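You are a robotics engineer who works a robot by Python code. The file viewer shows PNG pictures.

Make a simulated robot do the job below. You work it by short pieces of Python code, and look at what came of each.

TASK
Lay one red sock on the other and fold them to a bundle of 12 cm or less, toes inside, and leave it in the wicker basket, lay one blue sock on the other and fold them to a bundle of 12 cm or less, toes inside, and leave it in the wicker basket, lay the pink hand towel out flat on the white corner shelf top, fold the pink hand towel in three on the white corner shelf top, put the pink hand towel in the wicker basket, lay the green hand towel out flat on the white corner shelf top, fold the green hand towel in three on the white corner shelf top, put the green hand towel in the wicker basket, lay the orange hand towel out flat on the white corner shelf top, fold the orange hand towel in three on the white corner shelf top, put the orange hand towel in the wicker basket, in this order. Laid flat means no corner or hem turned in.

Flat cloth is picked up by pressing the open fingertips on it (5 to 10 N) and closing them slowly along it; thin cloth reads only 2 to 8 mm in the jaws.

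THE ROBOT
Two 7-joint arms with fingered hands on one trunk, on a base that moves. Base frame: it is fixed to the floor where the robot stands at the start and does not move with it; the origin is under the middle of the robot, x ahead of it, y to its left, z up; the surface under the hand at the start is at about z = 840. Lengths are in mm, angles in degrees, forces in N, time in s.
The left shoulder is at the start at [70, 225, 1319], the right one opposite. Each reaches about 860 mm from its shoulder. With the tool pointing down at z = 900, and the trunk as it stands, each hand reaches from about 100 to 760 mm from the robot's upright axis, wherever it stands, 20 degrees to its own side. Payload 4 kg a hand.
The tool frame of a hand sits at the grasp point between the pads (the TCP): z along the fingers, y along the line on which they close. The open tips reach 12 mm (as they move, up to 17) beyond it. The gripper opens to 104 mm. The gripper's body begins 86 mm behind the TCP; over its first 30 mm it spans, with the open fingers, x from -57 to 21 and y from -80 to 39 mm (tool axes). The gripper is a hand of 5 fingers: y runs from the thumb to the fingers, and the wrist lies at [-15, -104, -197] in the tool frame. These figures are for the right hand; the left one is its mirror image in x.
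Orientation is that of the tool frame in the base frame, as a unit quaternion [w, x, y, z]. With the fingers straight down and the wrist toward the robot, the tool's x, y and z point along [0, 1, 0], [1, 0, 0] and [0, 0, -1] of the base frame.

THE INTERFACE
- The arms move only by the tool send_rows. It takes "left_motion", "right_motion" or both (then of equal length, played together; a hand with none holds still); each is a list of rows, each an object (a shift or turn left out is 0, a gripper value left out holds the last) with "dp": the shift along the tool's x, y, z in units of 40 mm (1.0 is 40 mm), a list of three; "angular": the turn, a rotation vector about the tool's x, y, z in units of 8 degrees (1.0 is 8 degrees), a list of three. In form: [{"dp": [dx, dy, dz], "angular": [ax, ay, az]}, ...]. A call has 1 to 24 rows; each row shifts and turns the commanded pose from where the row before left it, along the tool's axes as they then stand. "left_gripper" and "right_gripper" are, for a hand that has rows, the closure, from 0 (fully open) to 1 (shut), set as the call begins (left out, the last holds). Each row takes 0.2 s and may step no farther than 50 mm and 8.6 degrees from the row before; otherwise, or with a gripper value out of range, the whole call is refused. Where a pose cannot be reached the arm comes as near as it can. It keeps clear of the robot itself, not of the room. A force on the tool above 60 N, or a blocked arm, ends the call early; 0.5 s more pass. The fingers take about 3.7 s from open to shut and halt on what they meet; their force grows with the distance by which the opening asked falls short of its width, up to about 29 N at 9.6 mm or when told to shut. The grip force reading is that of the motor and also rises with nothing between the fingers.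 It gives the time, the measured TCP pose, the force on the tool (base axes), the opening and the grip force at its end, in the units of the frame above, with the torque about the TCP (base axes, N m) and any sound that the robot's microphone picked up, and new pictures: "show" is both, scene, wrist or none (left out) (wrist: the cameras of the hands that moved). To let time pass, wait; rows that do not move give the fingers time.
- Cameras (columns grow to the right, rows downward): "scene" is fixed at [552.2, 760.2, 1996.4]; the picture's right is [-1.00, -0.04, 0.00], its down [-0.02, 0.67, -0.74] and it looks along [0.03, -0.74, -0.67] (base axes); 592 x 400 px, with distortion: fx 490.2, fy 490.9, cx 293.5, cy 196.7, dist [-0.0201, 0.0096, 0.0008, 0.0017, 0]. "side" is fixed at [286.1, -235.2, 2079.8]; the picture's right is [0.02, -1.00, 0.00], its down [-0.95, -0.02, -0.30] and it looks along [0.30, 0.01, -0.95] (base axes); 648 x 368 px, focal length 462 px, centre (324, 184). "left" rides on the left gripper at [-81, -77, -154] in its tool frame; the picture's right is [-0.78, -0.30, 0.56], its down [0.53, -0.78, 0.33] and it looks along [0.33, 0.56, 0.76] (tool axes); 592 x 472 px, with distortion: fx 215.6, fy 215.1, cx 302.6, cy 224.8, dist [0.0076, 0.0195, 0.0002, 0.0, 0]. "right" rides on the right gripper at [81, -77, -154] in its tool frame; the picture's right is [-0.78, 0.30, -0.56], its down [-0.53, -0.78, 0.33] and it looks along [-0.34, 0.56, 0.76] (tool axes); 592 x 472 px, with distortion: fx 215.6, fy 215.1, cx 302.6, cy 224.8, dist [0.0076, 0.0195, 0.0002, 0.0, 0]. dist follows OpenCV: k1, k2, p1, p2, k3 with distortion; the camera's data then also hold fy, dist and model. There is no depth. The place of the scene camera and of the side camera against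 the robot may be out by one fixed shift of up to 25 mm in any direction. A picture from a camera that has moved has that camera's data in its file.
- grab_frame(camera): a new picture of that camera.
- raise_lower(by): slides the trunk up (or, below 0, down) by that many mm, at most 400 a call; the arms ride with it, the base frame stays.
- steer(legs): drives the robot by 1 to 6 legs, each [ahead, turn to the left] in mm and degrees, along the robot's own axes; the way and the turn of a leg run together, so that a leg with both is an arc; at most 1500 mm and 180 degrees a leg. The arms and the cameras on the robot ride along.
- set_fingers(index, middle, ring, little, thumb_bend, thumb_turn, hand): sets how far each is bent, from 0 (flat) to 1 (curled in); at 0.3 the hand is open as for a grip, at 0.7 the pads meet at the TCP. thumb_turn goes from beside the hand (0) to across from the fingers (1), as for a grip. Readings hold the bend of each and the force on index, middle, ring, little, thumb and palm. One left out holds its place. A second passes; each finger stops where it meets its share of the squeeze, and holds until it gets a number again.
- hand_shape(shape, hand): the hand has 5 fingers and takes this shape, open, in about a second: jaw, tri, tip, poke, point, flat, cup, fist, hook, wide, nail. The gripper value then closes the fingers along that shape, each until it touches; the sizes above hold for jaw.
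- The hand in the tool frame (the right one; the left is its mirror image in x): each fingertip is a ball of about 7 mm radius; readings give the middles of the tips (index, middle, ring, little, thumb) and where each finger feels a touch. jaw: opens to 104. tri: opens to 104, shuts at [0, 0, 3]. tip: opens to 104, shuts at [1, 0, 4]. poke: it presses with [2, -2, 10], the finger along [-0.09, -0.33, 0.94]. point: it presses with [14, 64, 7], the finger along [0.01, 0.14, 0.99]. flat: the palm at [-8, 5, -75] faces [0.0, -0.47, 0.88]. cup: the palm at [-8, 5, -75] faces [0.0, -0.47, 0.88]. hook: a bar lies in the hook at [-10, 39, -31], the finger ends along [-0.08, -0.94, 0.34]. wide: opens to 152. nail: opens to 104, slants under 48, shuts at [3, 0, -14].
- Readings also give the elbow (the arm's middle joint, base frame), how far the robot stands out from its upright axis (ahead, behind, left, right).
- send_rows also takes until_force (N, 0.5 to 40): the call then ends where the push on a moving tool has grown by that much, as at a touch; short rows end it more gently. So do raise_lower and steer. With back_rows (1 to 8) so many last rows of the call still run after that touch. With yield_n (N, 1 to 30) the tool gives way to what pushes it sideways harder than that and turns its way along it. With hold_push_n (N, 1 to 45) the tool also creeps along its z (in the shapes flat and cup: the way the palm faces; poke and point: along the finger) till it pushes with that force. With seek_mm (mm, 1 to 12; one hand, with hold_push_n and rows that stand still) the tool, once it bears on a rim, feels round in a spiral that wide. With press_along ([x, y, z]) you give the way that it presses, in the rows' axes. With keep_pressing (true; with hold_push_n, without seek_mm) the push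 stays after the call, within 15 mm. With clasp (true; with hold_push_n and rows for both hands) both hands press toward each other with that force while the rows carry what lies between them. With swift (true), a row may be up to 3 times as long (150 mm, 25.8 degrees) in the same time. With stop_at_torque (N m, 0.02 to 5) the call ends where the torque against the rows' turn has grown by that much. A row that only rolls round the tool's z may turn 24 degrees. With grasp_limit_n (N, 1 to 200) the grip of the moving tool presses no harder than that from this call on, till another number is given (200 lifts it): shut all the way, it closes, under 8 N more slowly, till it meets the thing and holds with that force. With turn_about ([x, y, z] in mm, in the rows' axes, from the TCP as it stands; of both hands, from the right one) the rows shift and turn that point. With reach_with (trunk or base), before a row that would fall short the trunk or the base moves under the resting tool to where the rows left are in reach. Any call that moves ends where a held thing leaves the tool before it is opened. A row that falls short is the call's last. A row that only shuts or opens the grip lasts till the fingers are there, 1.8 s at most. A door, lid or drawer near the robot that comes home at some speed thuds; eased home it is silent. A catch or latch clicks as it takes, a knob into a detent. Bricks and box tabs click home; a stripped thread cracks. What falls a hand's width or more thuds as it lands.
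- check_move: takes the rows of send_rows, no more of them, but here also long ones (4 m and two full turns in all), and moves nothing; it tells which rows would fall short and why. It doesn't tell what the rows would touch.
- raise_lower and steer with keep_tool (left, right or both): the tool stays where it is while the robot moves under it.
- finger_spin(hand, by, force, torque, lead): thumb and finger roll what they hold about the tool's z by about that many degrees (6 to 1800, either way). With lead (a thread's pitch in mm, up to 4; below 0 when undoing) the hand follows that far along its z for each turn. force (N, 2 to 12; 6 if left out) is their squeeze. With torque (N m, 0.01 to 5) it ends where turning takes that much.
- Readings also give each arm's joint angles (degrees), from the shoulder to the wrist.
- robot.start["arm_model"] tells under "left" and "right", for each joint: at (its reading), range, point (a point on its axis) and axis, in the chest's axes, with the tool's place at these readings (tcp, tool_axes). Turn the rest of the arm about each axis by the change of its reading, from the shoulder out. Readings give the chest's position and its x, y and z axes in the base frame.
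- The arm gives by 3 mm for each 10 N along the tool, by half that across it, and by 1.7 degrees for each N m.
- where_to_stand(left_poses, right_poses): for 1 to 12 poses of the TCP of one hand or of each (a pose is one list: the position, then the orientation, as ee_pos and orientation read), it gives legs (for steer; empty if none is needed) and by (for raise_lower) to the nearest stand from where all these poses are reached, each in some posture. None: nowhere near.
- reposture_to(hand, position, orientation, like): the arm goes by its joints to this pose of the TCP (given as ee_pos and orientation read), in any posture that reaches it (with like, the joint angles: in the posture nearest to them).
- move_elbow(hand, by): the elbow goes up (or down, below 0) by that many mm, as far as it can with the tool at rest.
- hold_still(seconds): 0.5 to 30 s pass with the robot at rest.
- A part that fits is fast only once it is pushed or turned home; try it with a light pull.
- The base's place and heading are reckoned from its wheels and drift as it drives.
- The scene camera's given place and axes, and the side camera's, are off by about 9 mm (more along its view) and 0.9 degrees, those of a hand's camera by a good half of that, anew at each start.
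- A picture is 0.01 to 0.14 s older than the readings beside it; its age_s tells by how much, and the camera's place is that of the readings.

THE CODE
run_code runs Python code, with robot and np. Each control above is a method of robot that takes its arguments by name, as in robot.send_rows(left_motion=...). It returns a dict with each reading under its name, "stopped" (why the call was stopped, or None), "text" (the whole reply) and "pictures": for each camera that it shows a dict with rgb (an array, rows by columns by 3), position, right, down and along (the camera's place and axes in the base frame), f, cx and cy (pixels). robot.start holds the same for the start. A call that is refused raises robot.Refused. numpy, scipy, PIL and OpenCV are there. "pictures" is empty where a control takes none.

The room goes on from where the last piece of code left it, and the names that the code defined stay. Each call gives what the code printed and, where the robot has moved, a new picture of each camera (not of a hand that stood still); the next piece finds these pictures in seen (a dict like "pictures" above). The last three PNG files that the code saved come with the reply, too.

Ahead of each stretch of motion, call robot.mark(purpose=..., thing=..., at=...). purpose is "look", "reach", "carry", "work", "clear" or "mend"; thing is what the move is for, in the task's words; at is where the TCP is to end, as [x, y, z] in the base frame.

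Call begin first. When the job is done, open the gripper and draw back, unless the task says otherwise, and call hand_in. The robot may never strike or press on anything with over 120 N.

Request:
begin()

```text
The code runs in /workdir/runs/start0.
time_s: 0.0
left_ee_pos: [593.5, -13.3, 1383.5]
left_orientation: [0.001, 0.708, 0.707, 0.001]
left_contact_force: [0.0, 0.0, 0.0]
left_ft_torque: [0.0, 0.0, 0.0]
left_finger_gap: 103.5
left_gripper_force: 0.1
left_shape: jaw
left_bend: [0.3, 0.3, 0.3, 0.3, 0.3, 0.97]
left_finger forces: [0.0, 0.1, 0.0, 0.0, 0.0, 0.0]
left_fingertips: [[-5.9, 58.2, 3.4], [11.5, 58.8, 4.2], [27.9, 60.1, 0.5], [43.2, 57.2, -18.8], [0.2, -58.7, 1.7]]
left_joint angles: [112.7, 9.2, -74.9, 71.9, -107.5, 97.2, -120.3]
left_elbow: [371.0, 259.0, 1451.0]
right_ee_pos: [428.1, -464.7, 1429.9]
right_orientation: [0.0, 0.707, 0.707, -0.001]
right_contact_force: [0.0, 0.0, 0.0]
right_ft_torque: [0.0, 0.0, 0.0]
right_finger_gap: 103.7
right_gripper_force: 0.1
right_shape: jaw
right_bend: [0.3, 0.3, 0.3, 0.3, 0.3, 0.97]
right_finger forces: [0.0, 0.1, 0.0, 0.0, 0.1, 0.1]
right_fingertips: [[5.5, 57.3, 2.2], [-10.9, 59.4, 3.8], [-28.3, 58.3, -0.3], [-43.5, 56.4, -18.7], [0.0, -59.4, 2.5]]
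right_joint angles: [11.1, 115.7, 21.0, 92.1, 112.8, -82.6, 10.9]
right_elbow: [59.0, -519.0, 1469.0]
trunk travel left (down, up): [-814.0, 126.0]
robot x, y, heading: [-1.2, 2.7, -0.0]
stands out: [670.0, 270.0, 330.0, 590.0]
chest position: [0.2, -0.3, 1318.8]
chest axes: [[1.0, 0.0, -0.0002], [0.0, 1.0, 0.0002], [0.0002, -0.0002, 1.0]]
at 0 s; pictures: scene, right, left, side
```

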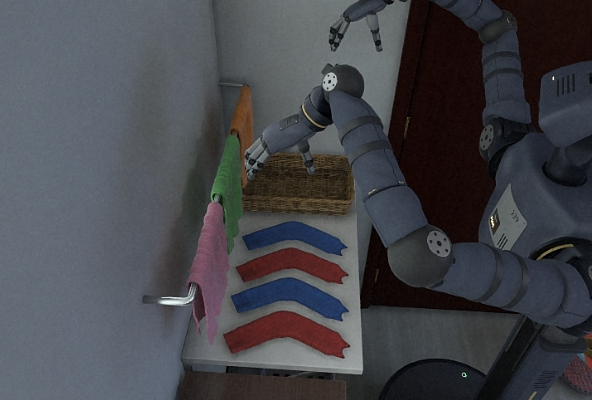

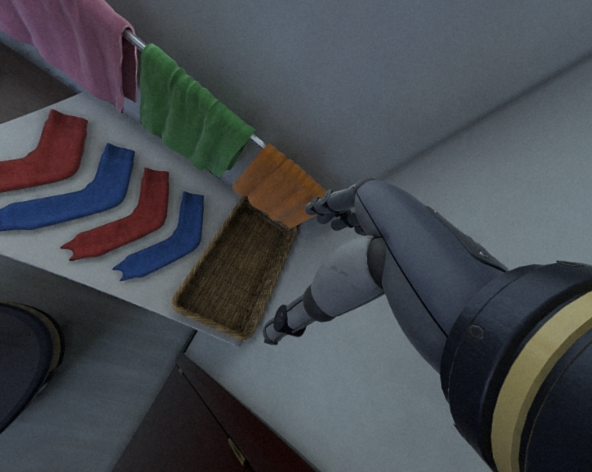

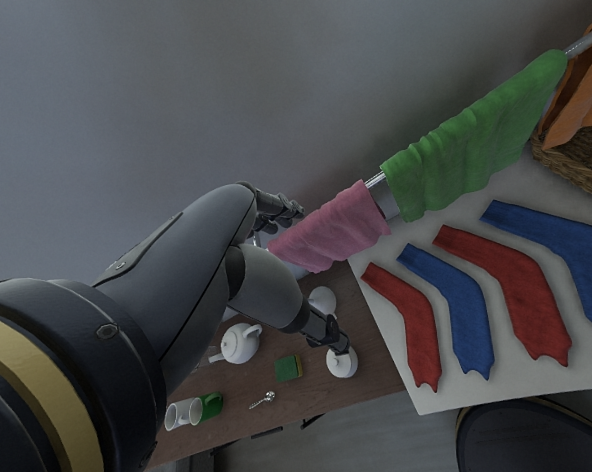

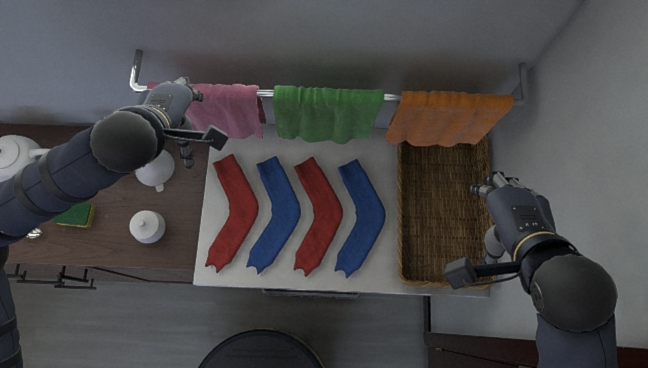

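```python
from PIL import Image
import cv2, json
print(robot.start.keys())
P=robot.start['pictures']
for k,v in P.items():
    print(k,{a:(b if a!='rgb' else b.shape) for a,b in v.items()})
def up(rgb,name,box=None,s=3,gain=1.0):
    im=Image.fromarray(np.clip(rgb.astype(float)*gain,0,255).astype(np.uint8))
    if box: im=im.crop(box)
    im=im.resize((int(im.width*s),int(im.height*s)),Image.BICUBIC)
    im.save(name)
up(P['side']['rgb'],'side.png',(120,30,560,320),3.5,1.4)
up(P['scene']['rgb'],'scene.png',(120,60,420,400),3.5,1.4)
print(robot.start['arm_model'])
print(robot.start['text'])
```

```text
dict_keys(['stopped', 'text', 'time_s', 'left_ee_pos', 'left_orientation', 'left_contact_force', 'left_ft_torque', 'left_finger_gap', 'left_gripper_force', 'left_shape', 'left_bend', 'left_finger forces', 'left_fingertips', 'left_joint angles', 'left_elbow', 'right_ee_pos', 'right_orientation', 'right_contact_force', 'right_ft_torque', 'right_finger_gap', 'right_gripper_force', 'right_shape', 'right_bend', 'right_finger forces', 'right_fingertips', 'right_joint angles', 'right_elbow', 'trunk travel left (down, up)', 'robot x, y, heading', 'stands out', 'chest position', 'chest axes', 'pictures', 'arm_model'])
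scene {'position': array([ 552.2,  760.2, 1996.4]), 'right': array([-0.9993, -0.0366,  0.    ]), 'down': array([-0.0245,  0.6698, -0.7421]), 'along': array([ 0.0272, -0.7416, -0.6702]), 'f': 490.2, 'cx': 293.5, 'cy': 196.7, 'fy': 490.9, 'dist': array([-0.0201,  0.0096,  0.0008,  0.0017,  0.    ]), 'model': 'radial', 'age_s': 0.063, 'rgb': (400, 592, 3)}
right {'position': array([ 352. , -383.4, 1584.1]), 'right': array([ 0.2985, -0.7748,  0.5573]), 'down': array([-0.7772, -0.5362, -0.3292]), 'along': array([ 0.5539, -0.335 , -0.7622]), 'f': 215.6, 'cx': 302.6, 'cy': 224.8, 'fy': 215.1, 'dist': array([0.0076, 0.0195, 0.0002, 0.    , 0.    ]), 'model': 'radial', 'age_s': 0.05, 'rgb': (472, 592, 3)}
left {'position': array([ 517.1,  -94.4, 1538.9]), 'right': array([-0.296 , -0.7759, -0.557 ]), 'down': array([-0.777 ,  0.5348, -0.3321]), 'along': array([ 0.5556,  0.3345, -0.7612]), 'f': 215.6, 'cx': 302.6, 'cy': 224.8, 'fy': 215.1, 'dist': array([0.0076, 0.0195, 0.0002, 0.    , 0.    ]), 'model': 'radial', 'age_s': 0.032, 'rgb': (472, 592, 3)}
side {'position': array([ 286.1, -235.2, 2079.8]), 'right': array([ 0.0221, -0.9998,  0.    ]), 'down': array([-0.9522, -0.021 , -0.3048]), 'along': array([ 0.3047,  0.0067, -0.9524]), 'f': 462.1, 'cx': 324.0, 'cy': 184.0, 'age_s': 0.065, 'rgb': (368, 648, 3)}
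{'left': {'at': [112.69, 9.21, -74.95, 71.92, -107.53, 97.21, -120.33], 'range': [[-66.0, 170.0], [-23.0, 147.0], [-147.0, 147.0], [2.0, 144.0], [-164.0, 164.0], [-115.0, 115.0], [-172.0, 172.0]], 'point': [[69.8, 155.3, 0.0], [69.8, 225.3, 0.0], [159.9, 241.1, 37.7], [371.1, 259.0, 131.7], [420.2, 183.0, 177.1], [488.3, 2.5, 262.0], [521.4, 2.4, 218.1]], 'axis': [[0.0, -1.0, 0.0002], [-0.386, 0.0002, 0.9225], [-0.9106, -0.1601, -0.3809], [0.411, -0.2566, -0.8748], [-0.3229, 0.8564, -0.4029], [0.6892, 0.5045, 0.5201], [-0.603, 0.0013, 0.7977]], 'slides': [False, False, False, False, False, False, False], 'tcp': [593.0, -12.8, 64.9], 'tool_axes': [[0.0013, 1.0, -0.0007], [1.0, -0.0013, 0.0015], [0.0015, -0.0007, -1.0]]}, 'right': {'at': [11.13, 115.73, 21.01, 92.07, 112.8, -82.6, 10.9], 'range': [[-66.0, 170.0], [-23.0, 147.0], [-147.0, 147.0], [2.0, 144.0], [-164.0, 164.0], [-115.0, 115.0], [-172.0, 172.0]], 'point': [[69.8, -154.7, 0.1], [69.8, -224.7, 0.1], [61.5, -313.9, 42.3], [59.1, -518.9, 150.7], [143.0, -518.1, 207.3], [323.4, -478.4, 308.9], [356.5, -478.6, 264.9]], 'axis': [[0.0, -1.0, 0.0002], [-0.9811, 0.0, -0.1933], [-0.0839, -0.9008, 0.4261], [-0.5143, 0.4054, 0.7557], [0.856, 0.1883, 0.4815], [0.1505, -0.9817, 0.1164], [0.6008, -0.0027, -0.7994]], 'slides': [False, False, False, False, False, False, False], 'tcp': [427.6, -464.0, 111.4], 'tool_axes': [[0.0006, 1.0, -0.0029], [1.0, -0.0006, -0.0013], [-0.0013, -0.0029, -1.0]]}}
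time_s: 0.0
left_ee_pos: [593.5, -13.3, 1383.5]
left_orientation: [0.001, 0.708, 0.707, 0.001]
left_contact_force: [0.0, 0.0, 0.0]
left_ft_torque: [0.0, 0.0, 0.0]
left_finger_gap: 103.5
left_gripper_force: 0.1
left_shape: jaw
left_bend: [0.3, 0.3, 0.3, 0.3, 0.3, 0.97]
left_finger forces: [0.0, 0.1, 0.0, 0.0, 0.0, 0.0]
left_fingertips: [[-5.9, 58.2, 3.4], [11.5, 58.8, 4.2], [27.9, 60.1, 0.5], [43.2, 57.2, -18.8], [0.2, -58.7, 1.7]]
left_joint angles: [112.7, 9.2, -74.9, 71.9, -107.5, 97.2, -120.3]
left_elbow: [371.0, 259.0, 1451.0]
right_ee_pos: [428.1, -464.7, 1429.9]
right_orientation: [0.0, 0.707, 0.707, -0.001]
right_contact_force: [0.0, 0.0, 0.0]
right_ft_torque: [0.0, 0.0, 0.0]
right_finger_gap: 103.7
right_gripper_force: 0.1
right_shape: jaw
right_bend: [0.3, 0.3, 0.3, 0.3, 0.3, 0.97]
right_finger forces: [0.0, 0.1, 0.0, 0.0, 0.1, 0.1]
right_fingertips: [[5.5, 57.3, 2.2], [-10.9, 59.4, 3.8], [-28.3, 58.3, -0.3], [-43.5, 56.4, -18.7], [0.0, -59.4, 2.5]]
right_joint angles: [11.1, 115.7, 21.0, 92.1, 112.8, -82.6, 10.9]
right_elbow: [59.0, -519.0, 1469.0]
trunk travel left (down, up): [-814.0, 126.0]
robot x, y, heading: [-1.2, 2.7, -0.0]
stands out: [670.0, 270.0, 330.0, 590.0]
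chest position: [0.2, -0.3, 1318.8]
chest axes: [[1.0, 0.0, -0.0002], [0.0, 1.0, 0.0002], [0.0002, -0.0002, 1.0]]
at 0 s; pictures: side.png, scene.png
```

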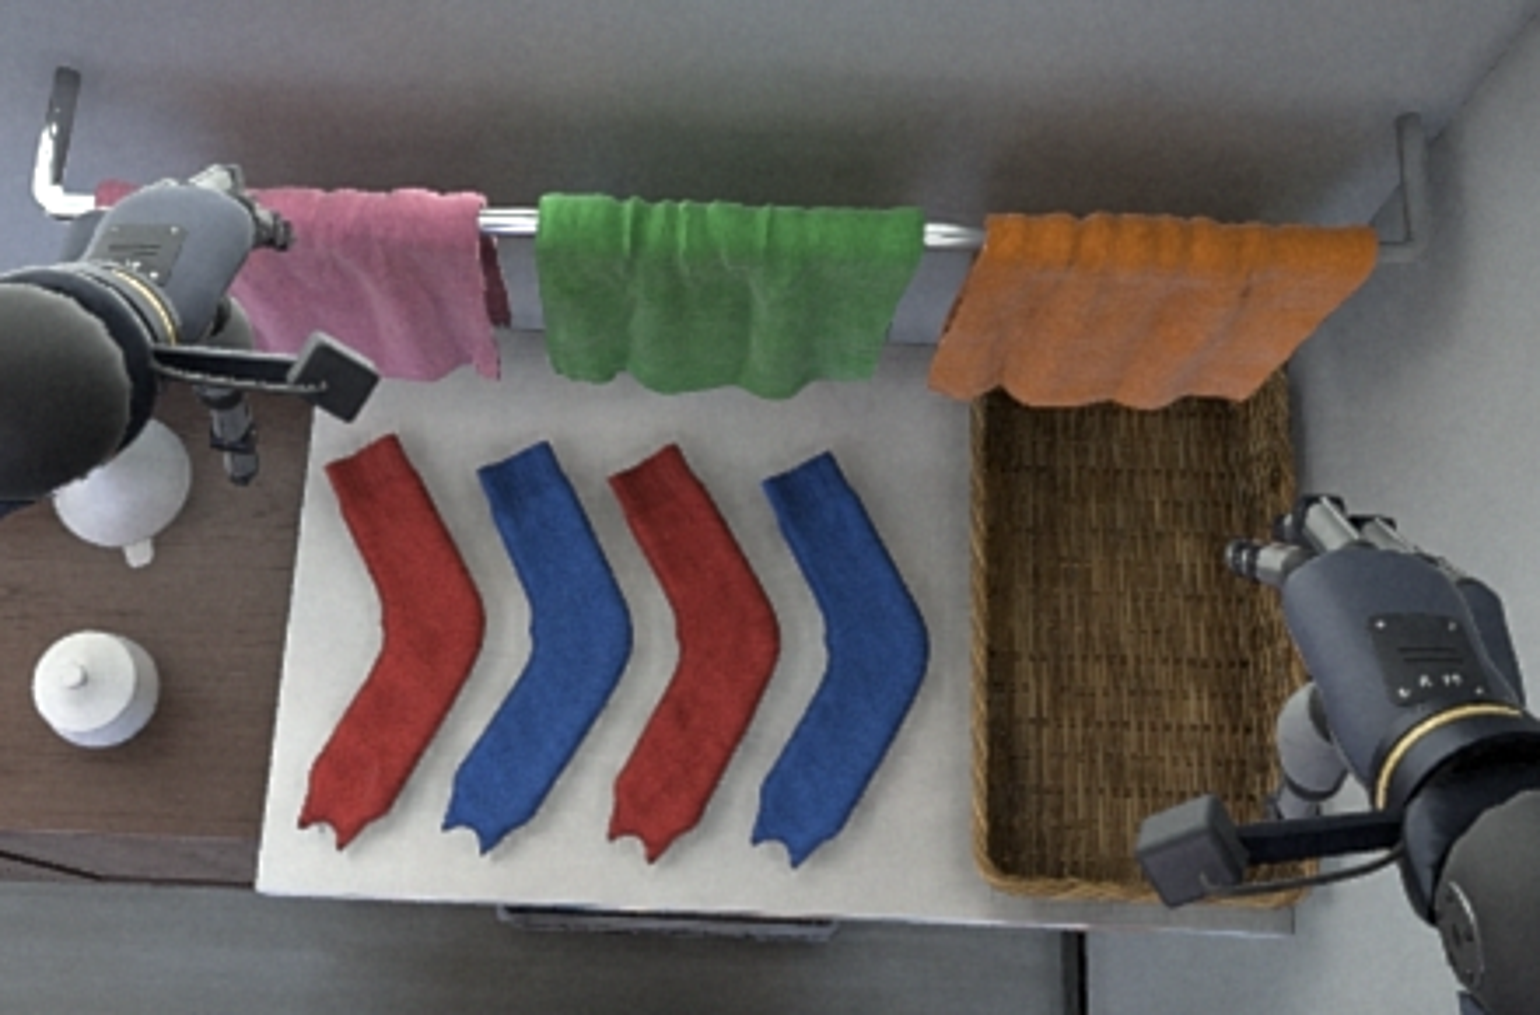

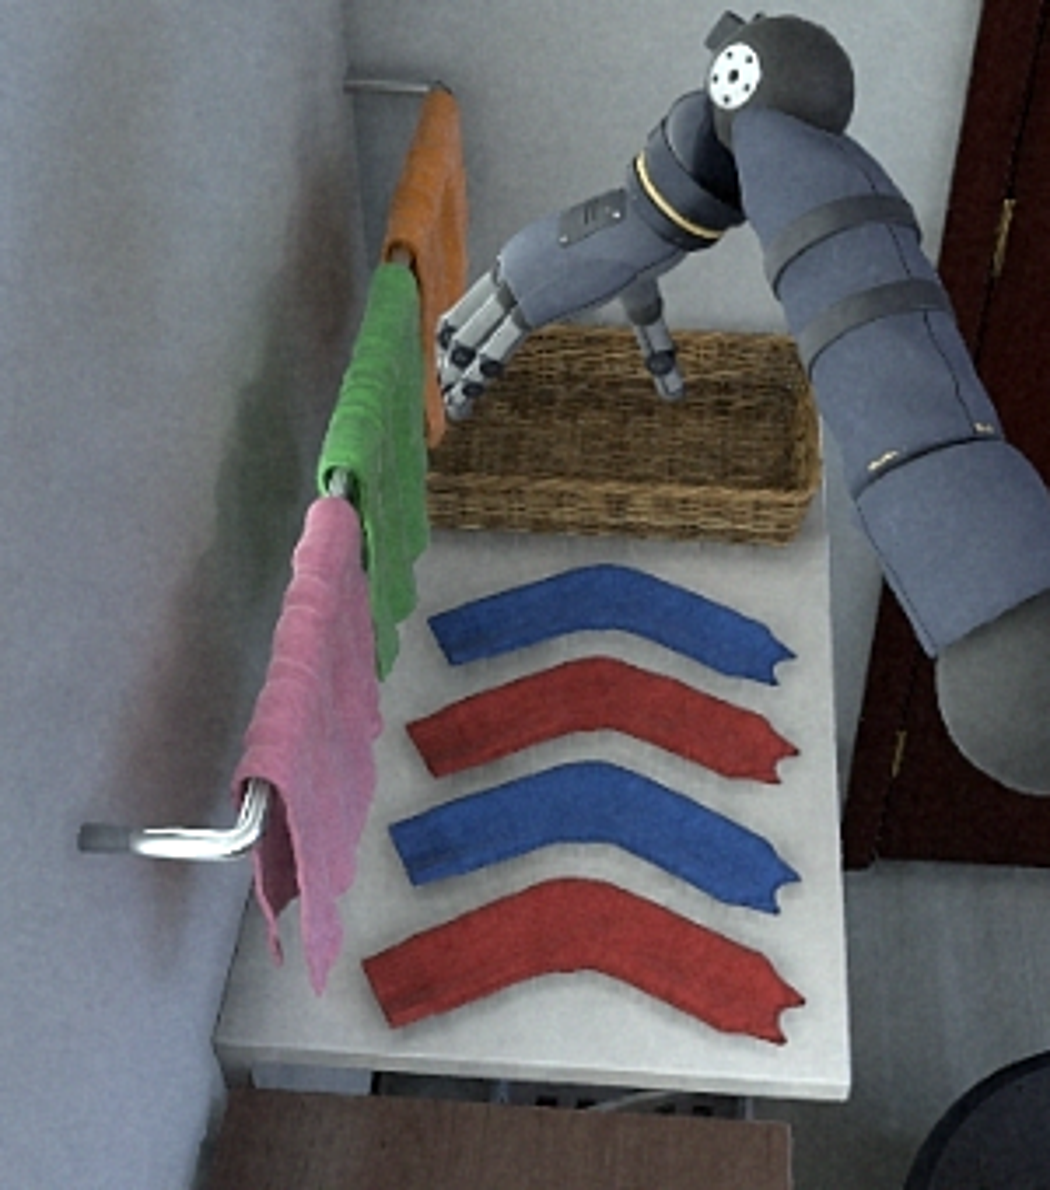

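```python
from scipy.spatial.transform import Rotation as Rot
np.set_printoptions(precision=1,suppress=True,linewidth=150)
def Kd(c):
    K=np.array([[c['f'],0,c['cx']],[0,c.get('fy',c['f']),c['cy']],[0,0,1.]])
    return K,np.array(c.get('dist',np.zeros(5)),float)
def ray(c,u,v):
    K,d=Kd(c)
    x,y=cv2.undistortPoints(np.array([[[u,v]]],float),K,d)[0,0]
    r=x*np.array(c['right'])+y*np.array(c['down'])+np.array(c['along'])
    return np.array(c['position'],float),r/np.linalg.norm(r)
def onz(c,u,v,z):
    o,r=ray(c,u,v); return o+r*(z-o[2])/r[2]
def onx(c,u,v,x):
    o,r=ray(c,u,v); return o+r*(x-o[0])/r[0]
def proj(c,p):
    K,d=Kd(c); p=np.atleast_2d(np.array(p,float))-c['position']
    q=np.stack([p@c['right'],p@c['down'],p@c['along']],1)
    return cv2.projectPoints(q,np.zeros(3),np.zeros(3),K,d)[0][:,0,:]
def tri(obs):
    A=np.zeros((3,3));b=np.zeros(3);rs=[]
    for c,u,v in obs:
        o,r=ray(c,u,v);M=np.eye(3)-np.outer(r,r);A+=M;b+=M@o;rs.append((o,M))
    p=np.linalg.solve(A,b)
    return p,[round(float(np.linalg.norm(M@(p-o))),1) for o,M in rs]
S=P['side'];C=P['scene'];L0=P['left'];R0=P['right']
sd=lambda u,v:(S,120+(u+.5)/3.5-.5,30+(v+.5)/3.5-.5)
sc=lambda u,v:(C,120+(u+.5)/3.5-.5,60+(v+.5)/3.5-.5)
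pts={'shelf near left':[sd(257,888),sc(850,1083)],
'r1 cuff L':[sd(326,466),sc(392,1027)],'r1 cuff R':[sd(394,434),sc(362,963)],
'r1 toe L':[sd(299,826),sc(786,1044)],'r1 toe R':[sd(341,851),sc(805,1001)],
'b1 cuff L':[sd(478,470),sc(415,885)],'b1 cuff R':[sd(547,441),sc(389,827)],
'b1 toe L':[sd(443,828),sc(779,913)],'b1 toe R':[sd(485,855),sc(801,879)],
'r2 cuff L':[sd(609,479),sc(437,778)],'r2 cuff R':[sd(676,444),sc(406,724)],
'r2 toe L':[sd(609,838),sc(779,783)],'r2 toe R':[sd(652,863),sc(800,751)],
'b2 cuff L':[sd(763,482),sc(452,665)],'b2 cuff R':[sd(830,452),sc(428,619)],
'b2 toe L':[sd(752,841),sc(777,685)],'b2 toe R':[sd(796,868),sc(796,656)],
'rail wall L':[sd(68,72),sc(82,838)],'rail wall R':[sd(1410,118),sc(347,86)],
'rail green L':[sd(538,222),sc(340,480)],'rail orange L':[sd(985,237),sc(398,255)],
}
for k,o in pts.items(): print(k,*tri(o))
up(L0['rgb'],'l.png',(240,0,592,440),3.2,1.5)
up(R0['rgb'],'r.png',(0,0,380,380),3.2,1.5)
```

```text
shelf near left [400.1 116.9 825.5] [1.5, 1.5]
r1 cuff L [738.8  92.9 840. ] [0.6, 0.6]
r1 cuff R [768.6  39.7 839.6] [0.2, 0.2]
r1 toe L [446.7  88.9 828.9] [2.1, 2.1]
r1 toe R [429.6  54.1 830.8] [0.6, 0.6]
b1 cuff L [736.9 -31.6 841.5] [1.2, 1.2]
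b1 cuff R [764.2 -86.6 841.5] [0.4, 0.4]
b1 toe L [447.6 -22.6 832.4] [1.6, 1.6]
b1 toe R [428.3 -56.  831.2] [1.3, 1.3]
r2 cuff L [ 731.2 -138.6  841.6] [1.4, 1.4]
r2 cuff R [ 762.8 -192.6  845.1] [0.2, 0.2]
r2 toe L [ 442.8 -150.2  833.7] [1.5, 1.5]
r2 toe R [ 424.  -183.7  835.8] [1.9, 1.9]
b2 cuff L [ 731.2 -263.9  843.3] [1.0, 1.0]
b2 cuff R [ 758.6 -318.4  844. ] [0.6, 0.6]
b2 toe L [ 441.7 -259.1  834.6] [2.6, 2.6]
b2 toe R [ 422.7 -292.9  836. ] [1.9, 1.9]
rail wall L [ 871.9  187.5 1195.1] [0.6, 0.6]
rail wall R [ 848.4 -653.  1204.2] [1.9, 1.9]
rail green L [ 770.7 -116.2 1197.6] [0.5, 0.5]
rail orange L [ 765.7 -389.  1198.1] [0.0, 0.0]
at 0 s; pictures: l.png, r.png
```

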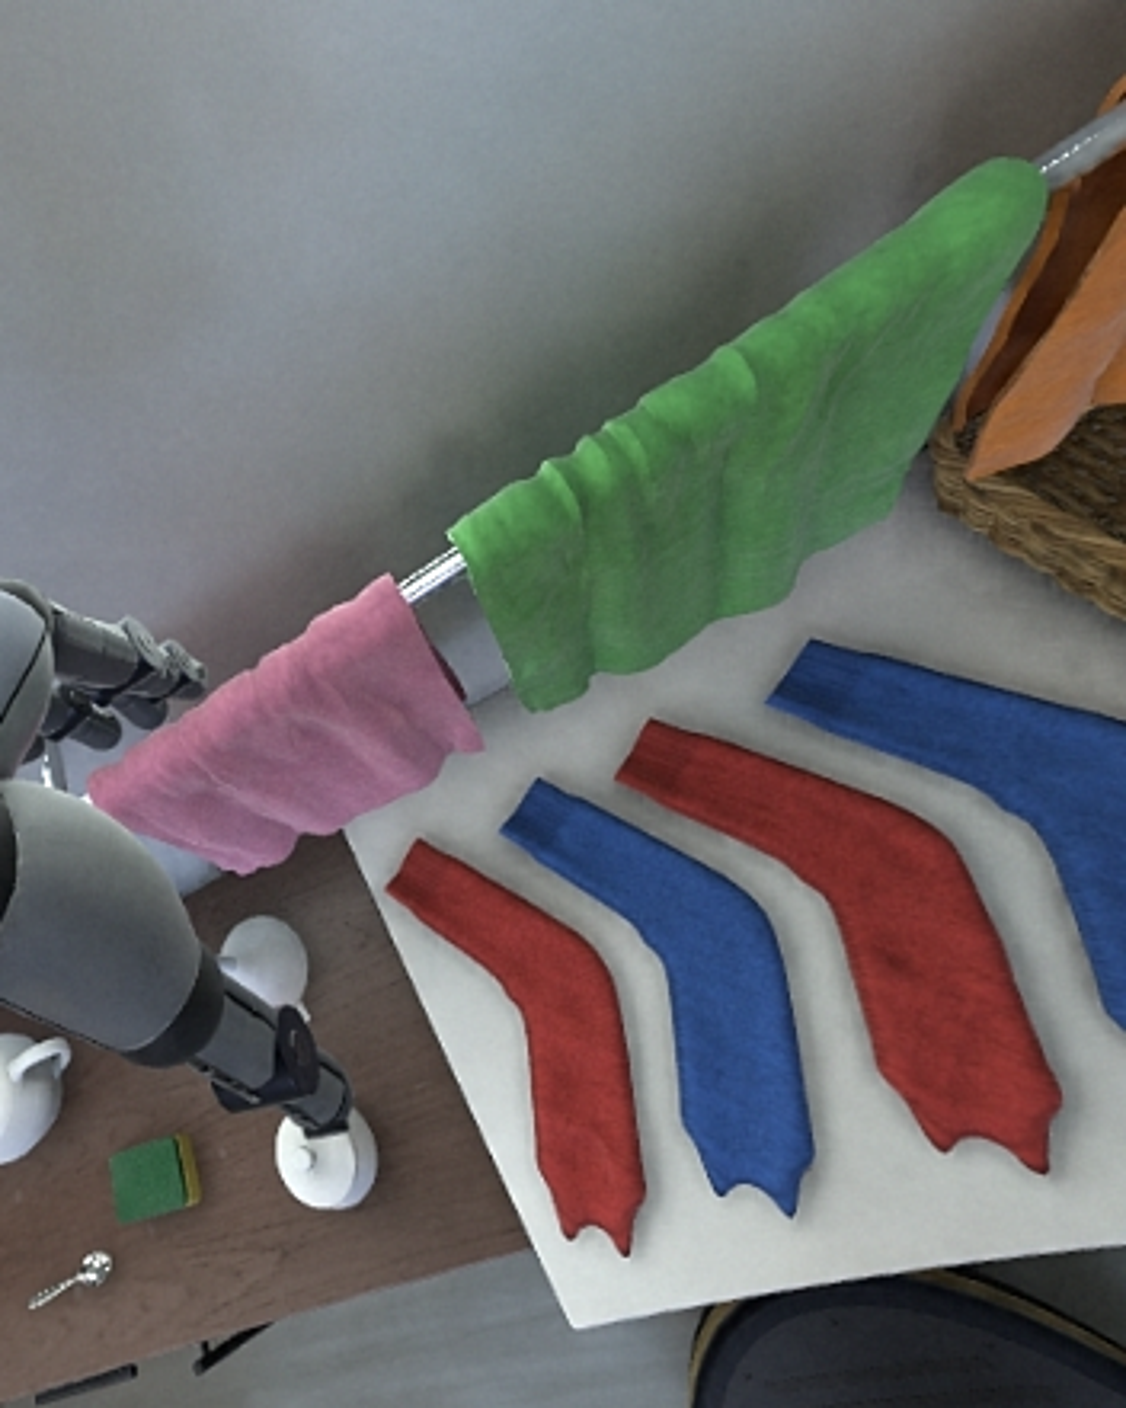

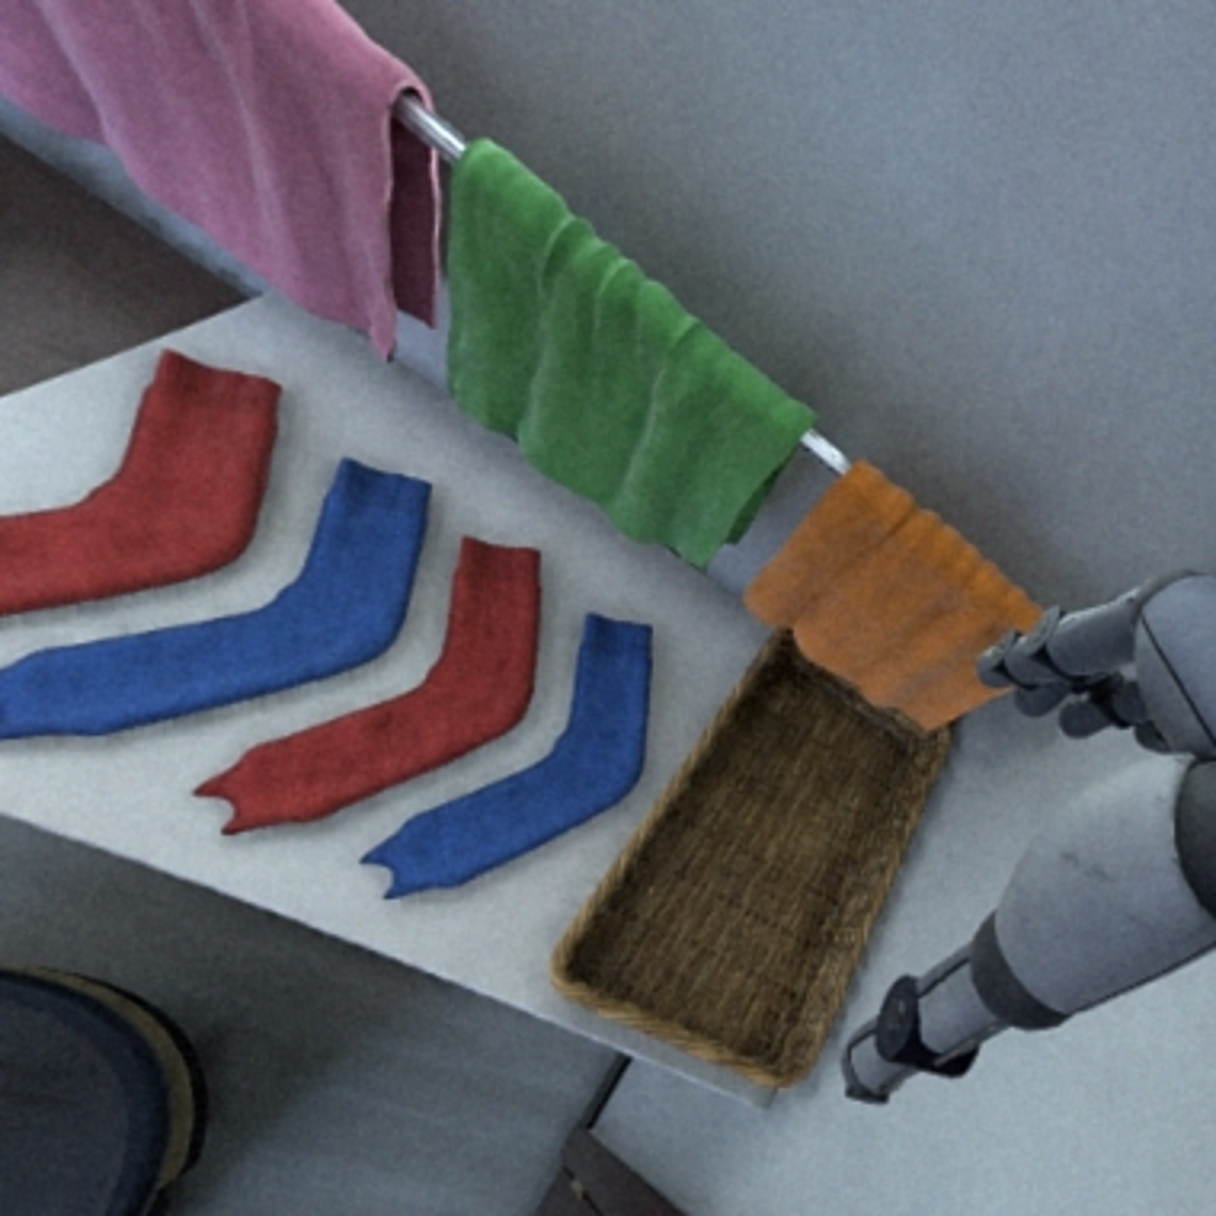

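```python
lc=lambda u,v:(L0,240+(u+.5)/3.2-.5,(v+.5)/3.2-.5)
rc=lambda u,v:(R0,(u+.5)/3.2-.5,(v+.5)/3.2-.5)
add={'shelf near left':[lc(577,1329)],
'r1 cuff L':[lc(386,886),rc(163,349)],'r1 cuff R':[lc(417,838),rc(281,384)],
'r1 toe L':[lc(568,1240)],'r1 toe R':[lc(628,1257)],
'b1 cuff L':[lc(500,829),rc(343,457)],'b1 cuff R':[lc(539,777),rc(432,484)],
'b1 toe L':[lc(721,1197)],'b1 toe R':[lc(793,1219)],
'r2 cuff L':[lc(615,776),rc(463,536)],'r2 cuff R':[lc(651,717),rc(540,549)],
'r2 toe L':[lc(945,1152),rc(193,793)],'r2 toe R':[lc(1046,1174),rc(222,833)],
'b2 cuff L':[lc(765,702),rc(588,613)],'b2 cuff R':[lc(811,639),rc(652,626)],
'b2 toe L':[rc(360,860)],'b2 toe R':[rc(386,898)],
'rail green L':[lc(461,556),rc(459,152)],'rail orange L':[rc(847,471)]}
for k,o in add.items():
    print(k,*tri(o)) if len(o)>1 else None
allp={k:pts[k]+add.get(k,[]) for k in pts}
allp['shelf near right']=[sd(1294,934),rc(768,1106)]
from scipy.optimize import least_squares
cams=[S,C,L0,R0]
def adj(c,x):
    d=dict(c);Rm=Rot.from_rotvec(np.radians(x[3:6])).as_matrix()
    d['position']=c['position']+x[:3]
    for a in('right','down','along'): d[a]=Rm@c[a]
    return d
keys=list(allp)
x0=np.concatenate([np.zeros(24)]+[tri(allp[k])[0] for k in keys])
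def res(x):
    cs=[adj(c,x[6*i:6*i+6]) for i,c in enumerate(cams)];r=[]
    for i in range(4):
        r+=list(x[6*i:6*i+3]/([12,12,3,3][i]))+list(x[6*i+3:6*i+6]/([.6,.6,.35,.35][i]))
    for j,k in enumerate(keys):
        p=x[24+3*j:27+3*j]
        for c,u,v in allp[k]:
            i=[n for n in range(4) if cams[n] is c][0]
            r+=list((proj(cs[i],p)[0]-[u,v])/(1.5 if 'rail' in k else .5))
        if 'cuff' in k: r.append((p[2]-846)/2)
        if 'shelf' in k: r.append((p[2]-840)/3)
    return np.array(r)
sol=least_squares(res,x0,loss='soft_l1');x=sol.x
print(x[:24].reshape(4,6).round(2), np.abs(sol.fun).max())
for j,k in enumerate(keys): print(k,x[24+3*j:27+3*j])
CAL={'side':x[:6].copy(),'scene':x[6:12].copy()}
def cal(name,c): return adj(c,CAL[name]) if name in CAL else c
def ortho(c,name,z=843,xr=(350,900),yr=(-700,250),s=1.5,gain=1.4,grid=50,marks=[]):
    H=int((xr[1]-xr[0])*s);W=int((yr[1]-yr[0])*s)
    X,Y=np.meshgrid(xr[1]-np.arange(H)/s,yr[1]-np.arange(W)/s,indexing='ij')
    p=np.stack([X,Y,np.full_like(X,z)],-1).reshape(-1,3)-c['position']
    q=np.stack([p@c['right'],p@c['down'],p@c['along']],1)
    a=q[:,0]/q[:,2];b=q[:,1]/q[:,2];K,d=Kd(c);r2=a*a+b*b
    f=1+d[0]*r2+d[1]*r2*r2
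    u=(a*f+2*d[2]*a*b+d[3]*(r2+2*a*a))*K[0,0]+K[0,2];v=(b*f+d[2]*(r2+2*b*b)+2*d[3]*a*b)*K[1,1]+K[1,2]
    u[q[:,2]<=0]=-9
    im=cv2.remap(c['rgb'],u.reshape(H,W).astype(np.float32),v.reshape(H,W).astype(np.float32),cv2.INTER_CUBIC)
    raw=im.copy()
    im=np.clip(im*float(gain),0,255).astype(np.uint8)
    ov=im.copy()
    for xx in range(int(np.ceil(xr[0]/grid))*grid,xr[1],grid):
        r=int((xr[1]-xx)*s);cv2.line(ov,(0,r),(W,r),(255,255,0),1);cv2.putText(im,str(xx),(2,r-2),0,.45,(255,255,0),1);cv2.putText(ov,str(xx),(2,r-2),0,.45,(255,255,0),1)
    for yy in range(int(np.ceil(yr[0]/grid))*grid,yr[1],grid):
        r=int((yr[1]-yy)*s);cv2.line(ov,(r,0),(r,H),(255,255,0),1);cv2.putText(im,str(yy),(r+2,12),0,.45,(255,255,0),1);cv2.putText(ov,str(yy),(r+2,12),0,.45,(255,255,0),1)
    im=cv2.addWeighted(im,.7,ov,.3,0)
    for m in marks: cv2.circle(im,(int((yr[1]-m[1])*s),int((xr[1]-m[0])*s)),4,(0,255,255),1)
    if name: Image.fromarray(im).save(name)
    return raw
ortho(cal('side',S),'o1.png');ortho(cal('scene',C),'o2.png');
```

```text
r1 cuff L [706.6  72.6 892.3] [0.1, 0.1]
r1 cuff R [738.5  26.2 881.7] [2.4, 2.4]
b1 cuff L [707.1 -43.3 887.7] [1.2, 1.2]
b1 cuff R [734.2 -95.1 880.7] [1.3, 1.3]
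r2 cuff L [ 702.3 -144.4  886.7] [0.8, 0.8]
r2 cuff R [ 733.  -194.5  885.9] [1.5, 1.5]
r2 toe L [ 426.9 -156.2  881.5] [1.0, 1.0]
r2 toe R [ 410.6 -186.5  883.8] [0.6, 0.6]
b2 cuff L [ 703.1 -262.2  881.3] [1.3, 1.3]
b2 cuff R [ 731.  -314.9  878. ] [0.8, 0.8]
rail green L [ 738.4 -123.8 1224.3] [0.9, 0.9]
[[ -9.4  -2.5   5.9   0.1   0.3  -0. ]
 [ -7.8 -13.1   6.7   0.3   0.6   0.3]
 [  2.    6.4  -4.4   0.   -0.3  -0.2]
 [ -0.8  -2.7   0.6  -0.3   0.4   0. ]] 2.2068186285042657
shelf near left [383.6 113.7 837.7]
r1 cuff L [721.7  91.7 847.1]
r1 cuff R [752.3  37.9 845. ]
r1 toe L [430.1  87.  840.4]
r1 toe R [413.4  52.4 842.8]
b1 cuff L [721.1 -32.9 846.6]
b1 cuff R [748.2 -88.5 845.1]
b1 toe L [430.9 -24.5 842.8]
b1 toe R [412.2 -56.4 842.9]
r2 cuff L [ 715.6 -139.6  846.4]
r2 cuff R [ 747.5 -193.2  847.6]
r2 toe L [ 426.4 -151.7  842.8]
r2 toe R [ 409.  -183.6  845.4]
b2 cuff L [ 715.5 -264.1  846.2]
b2 cuff R [ 743.4 -318.7  845.7]
b2 toe L [ 426.2 -260.   842.1]
b2 toe R [ 407.7 -293.   844.6]
rail wall L [ 856.5  185.2 1200.9]
rail wall R [ 839.4 -657.5 1200. ]
rail green L [ 754.5 -117.6 1203.8]
rail orange L [ 753.5 -390.4 1198.5]
shelf near right [ 368.4 -667.   839.7]
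at 0 s; pictures: o1.png, o2.png
```

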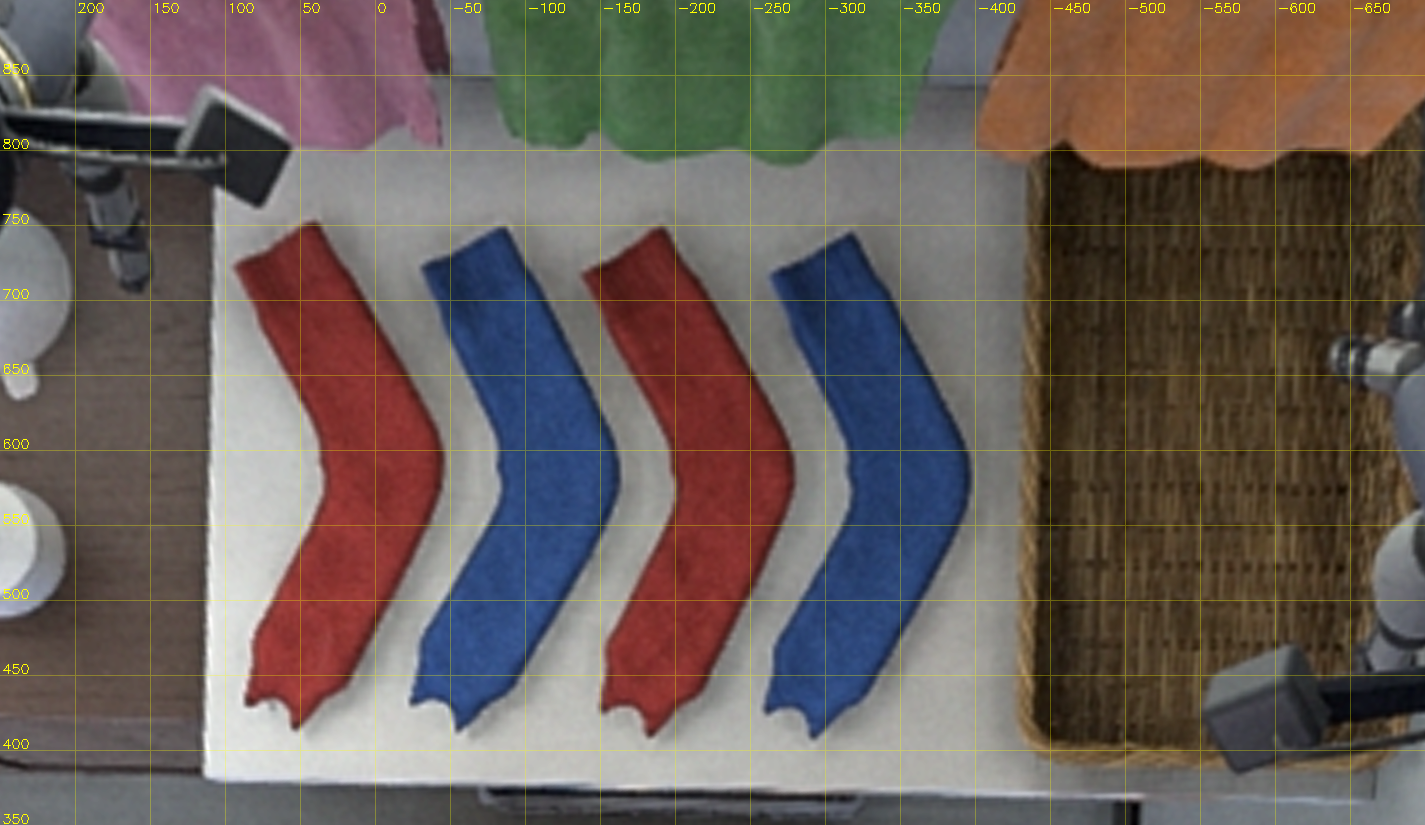

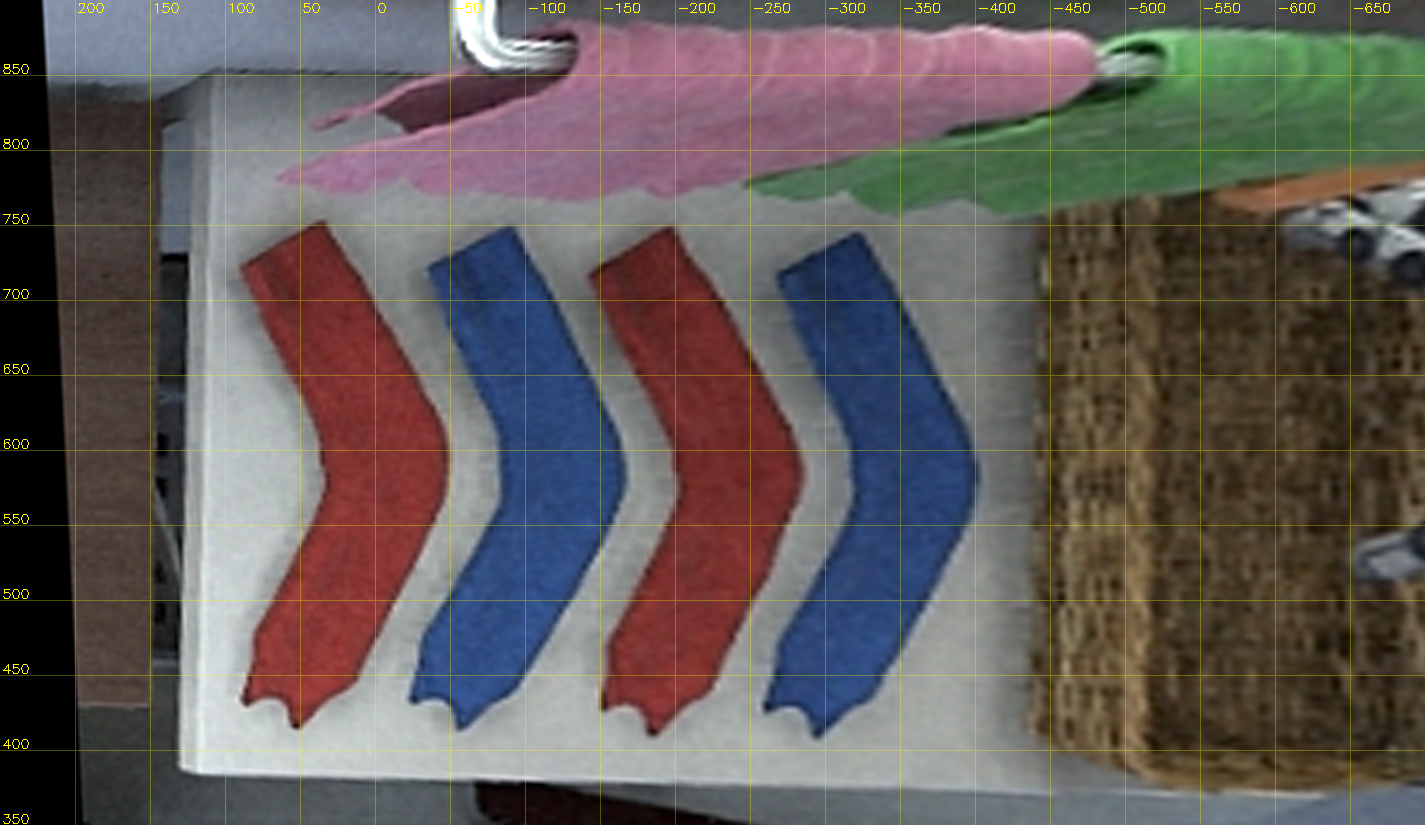

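```python
CAL['left0']=x[12:18].copy();CAL['right0']=x[18:24].copy()
def fix(o):
    c,u,v=o
    n={id(S):'side',id(C):'scene',id(L0):'left0',id(R0):'right0'}[id(c)]
    return (cal(n,c),u,v)
T=lambda *o:tri([fix(a) for a in o])
print('pink front bottom R',*T(sd(498,378),lc(485,750),rc(390,360)))
print('pink front bottom L',*T(sc(319,996),lc(243,874)))
print('pink back bottom L', onx(cal('scene',C),*sc(279,966)[1:],770))
print('pink back bottom R', onx(cal('right0',R0),*rc(433,327)[1:],770))
print('pink top R',*T(sd(481,205),lc(390,576),rc(415,75),sc(332,497)))
print('pink top L',*T(sd(97,190),sc(252,772)))
print('green front bottom L',*T(sd(556,373),lc(530,711),sc(383,681),rc(452,397)))
print('green front bottom R',*T(sd(870,378),lc(890,515),rc(703,568)))
print('green back bottom R',onx(cal('right0',R0),*rc(738,543)[1:],768))
print('green top L',*T(sd(540,203),lc(450,533),sc(337,464)))
print('green top R',*T(sd(922,218),rc(815,415),sc(395,263)))
print('orange front bottom L',*T(sd(928,385),lc(970,479),rc(745,601),sc(432,447)))
print('orange back bottom L',onx(cal('left0',L0),*lc(957,430)[1:],768))
print('orange front bottom R',*T(sd(1245,400),rc(926,731)))
print('orange top L',*T(sd(988,220),rc(861,461),sc(398,240)))
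print('orange top R',*T(sd(1377,235),sc(441,86)))
print('basket near left rim',*T(sd(985,872),rc(558,975),sc(812,487)))
print('basket near right rim',*T(sd(1300,897),rc(790,1080),sc(797,338)))
for u,v in [(980,420),(980,650),(985,860),(1100,888),(1280,400),(1305,700)]: print(onz(cal('side',S),*sd(u,v)[1:],915))
def orthox(c,name,x=740,yr=(-700,260),zr=(830,1260),s=1.5,gain=1.5):
    c2=dict(c);M=np.array([[0,0,1],[0,1,0],[-1,0,0.]])
    for a in('position','right','down','along'): c2[a]=M@c[a]
    return ortho(c2,name,z=-x,xr=zr,yr=yr,s=s,gain=gain)
orthox(cal('right0',R0),'o1.png');orthox(cal('side',S),'o2.png');orthox(cal('left0',L0),'o3.png');
```

```text
pink front bottom R [740.2 -67.6 993. ] [1.0, 1.8, 2.2]
pink front bottom L [ 746.9  160.8 1003.2] [1.0, 1.0]
pink back bottom L [ 770.   160.4 1037. ]
pink back bottom R [ 770.   -82.  1024.4]
pink top R [ 759.7  -85.9 1217. ] [2.4, 1.7, 4.0, 2.1]
pink top L [ 764.1  147.8 1218.2] [1.7, 1.7]
green front bottom L [ 743.9 -111.2  998.3] [2.1, 1.6, 1.4, 2.1]
green front bottom R [ 736.1 -337.6 1010. ] [2.5, 1.1, 1.9]
green back bottom R [ 768.  -349.3 1026.4]
green top L [ 760.6 -120.4 1216.1] [0.8, 1.9, 1.3]
green top R [ 751.7 -350.3 1221.4] [1.1, 1.8, 1.4]
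orange front bottom L [ 737.5 -381.5  999.3] [1.9, 2.1, 1.9, 1.9]
orange back bottom L [ 768.  -398.2  998.2]
orange front bottom R [ 737.8 -611.6  985.1] [2.1, 2.1]
orange top L [ 755.2 -392.1 1213.2] [2.3, 2.1, 0.8]
orange top R [ 745.  -618.4 1224.2] [0.2, 0.2]
basket near left rim [ 396.9 -426.2  929.3] [3.8, 3.5, 1.8]
basket near right rim [ 392.7 -642.5  932.3] [6.8, 2.3, 8.6]
[ 746.  -430.9  915. ]
[ 562.5 -425.9  915. ]
[ 408.6 -425.3  915. ]
[ 390.7 -506.4  915. ]
[ 767.7 -665.   915. ]
[ 529.9 -663.7  915. ]
at 0 s; pictures: o1.png, o2.png, o3.png
```

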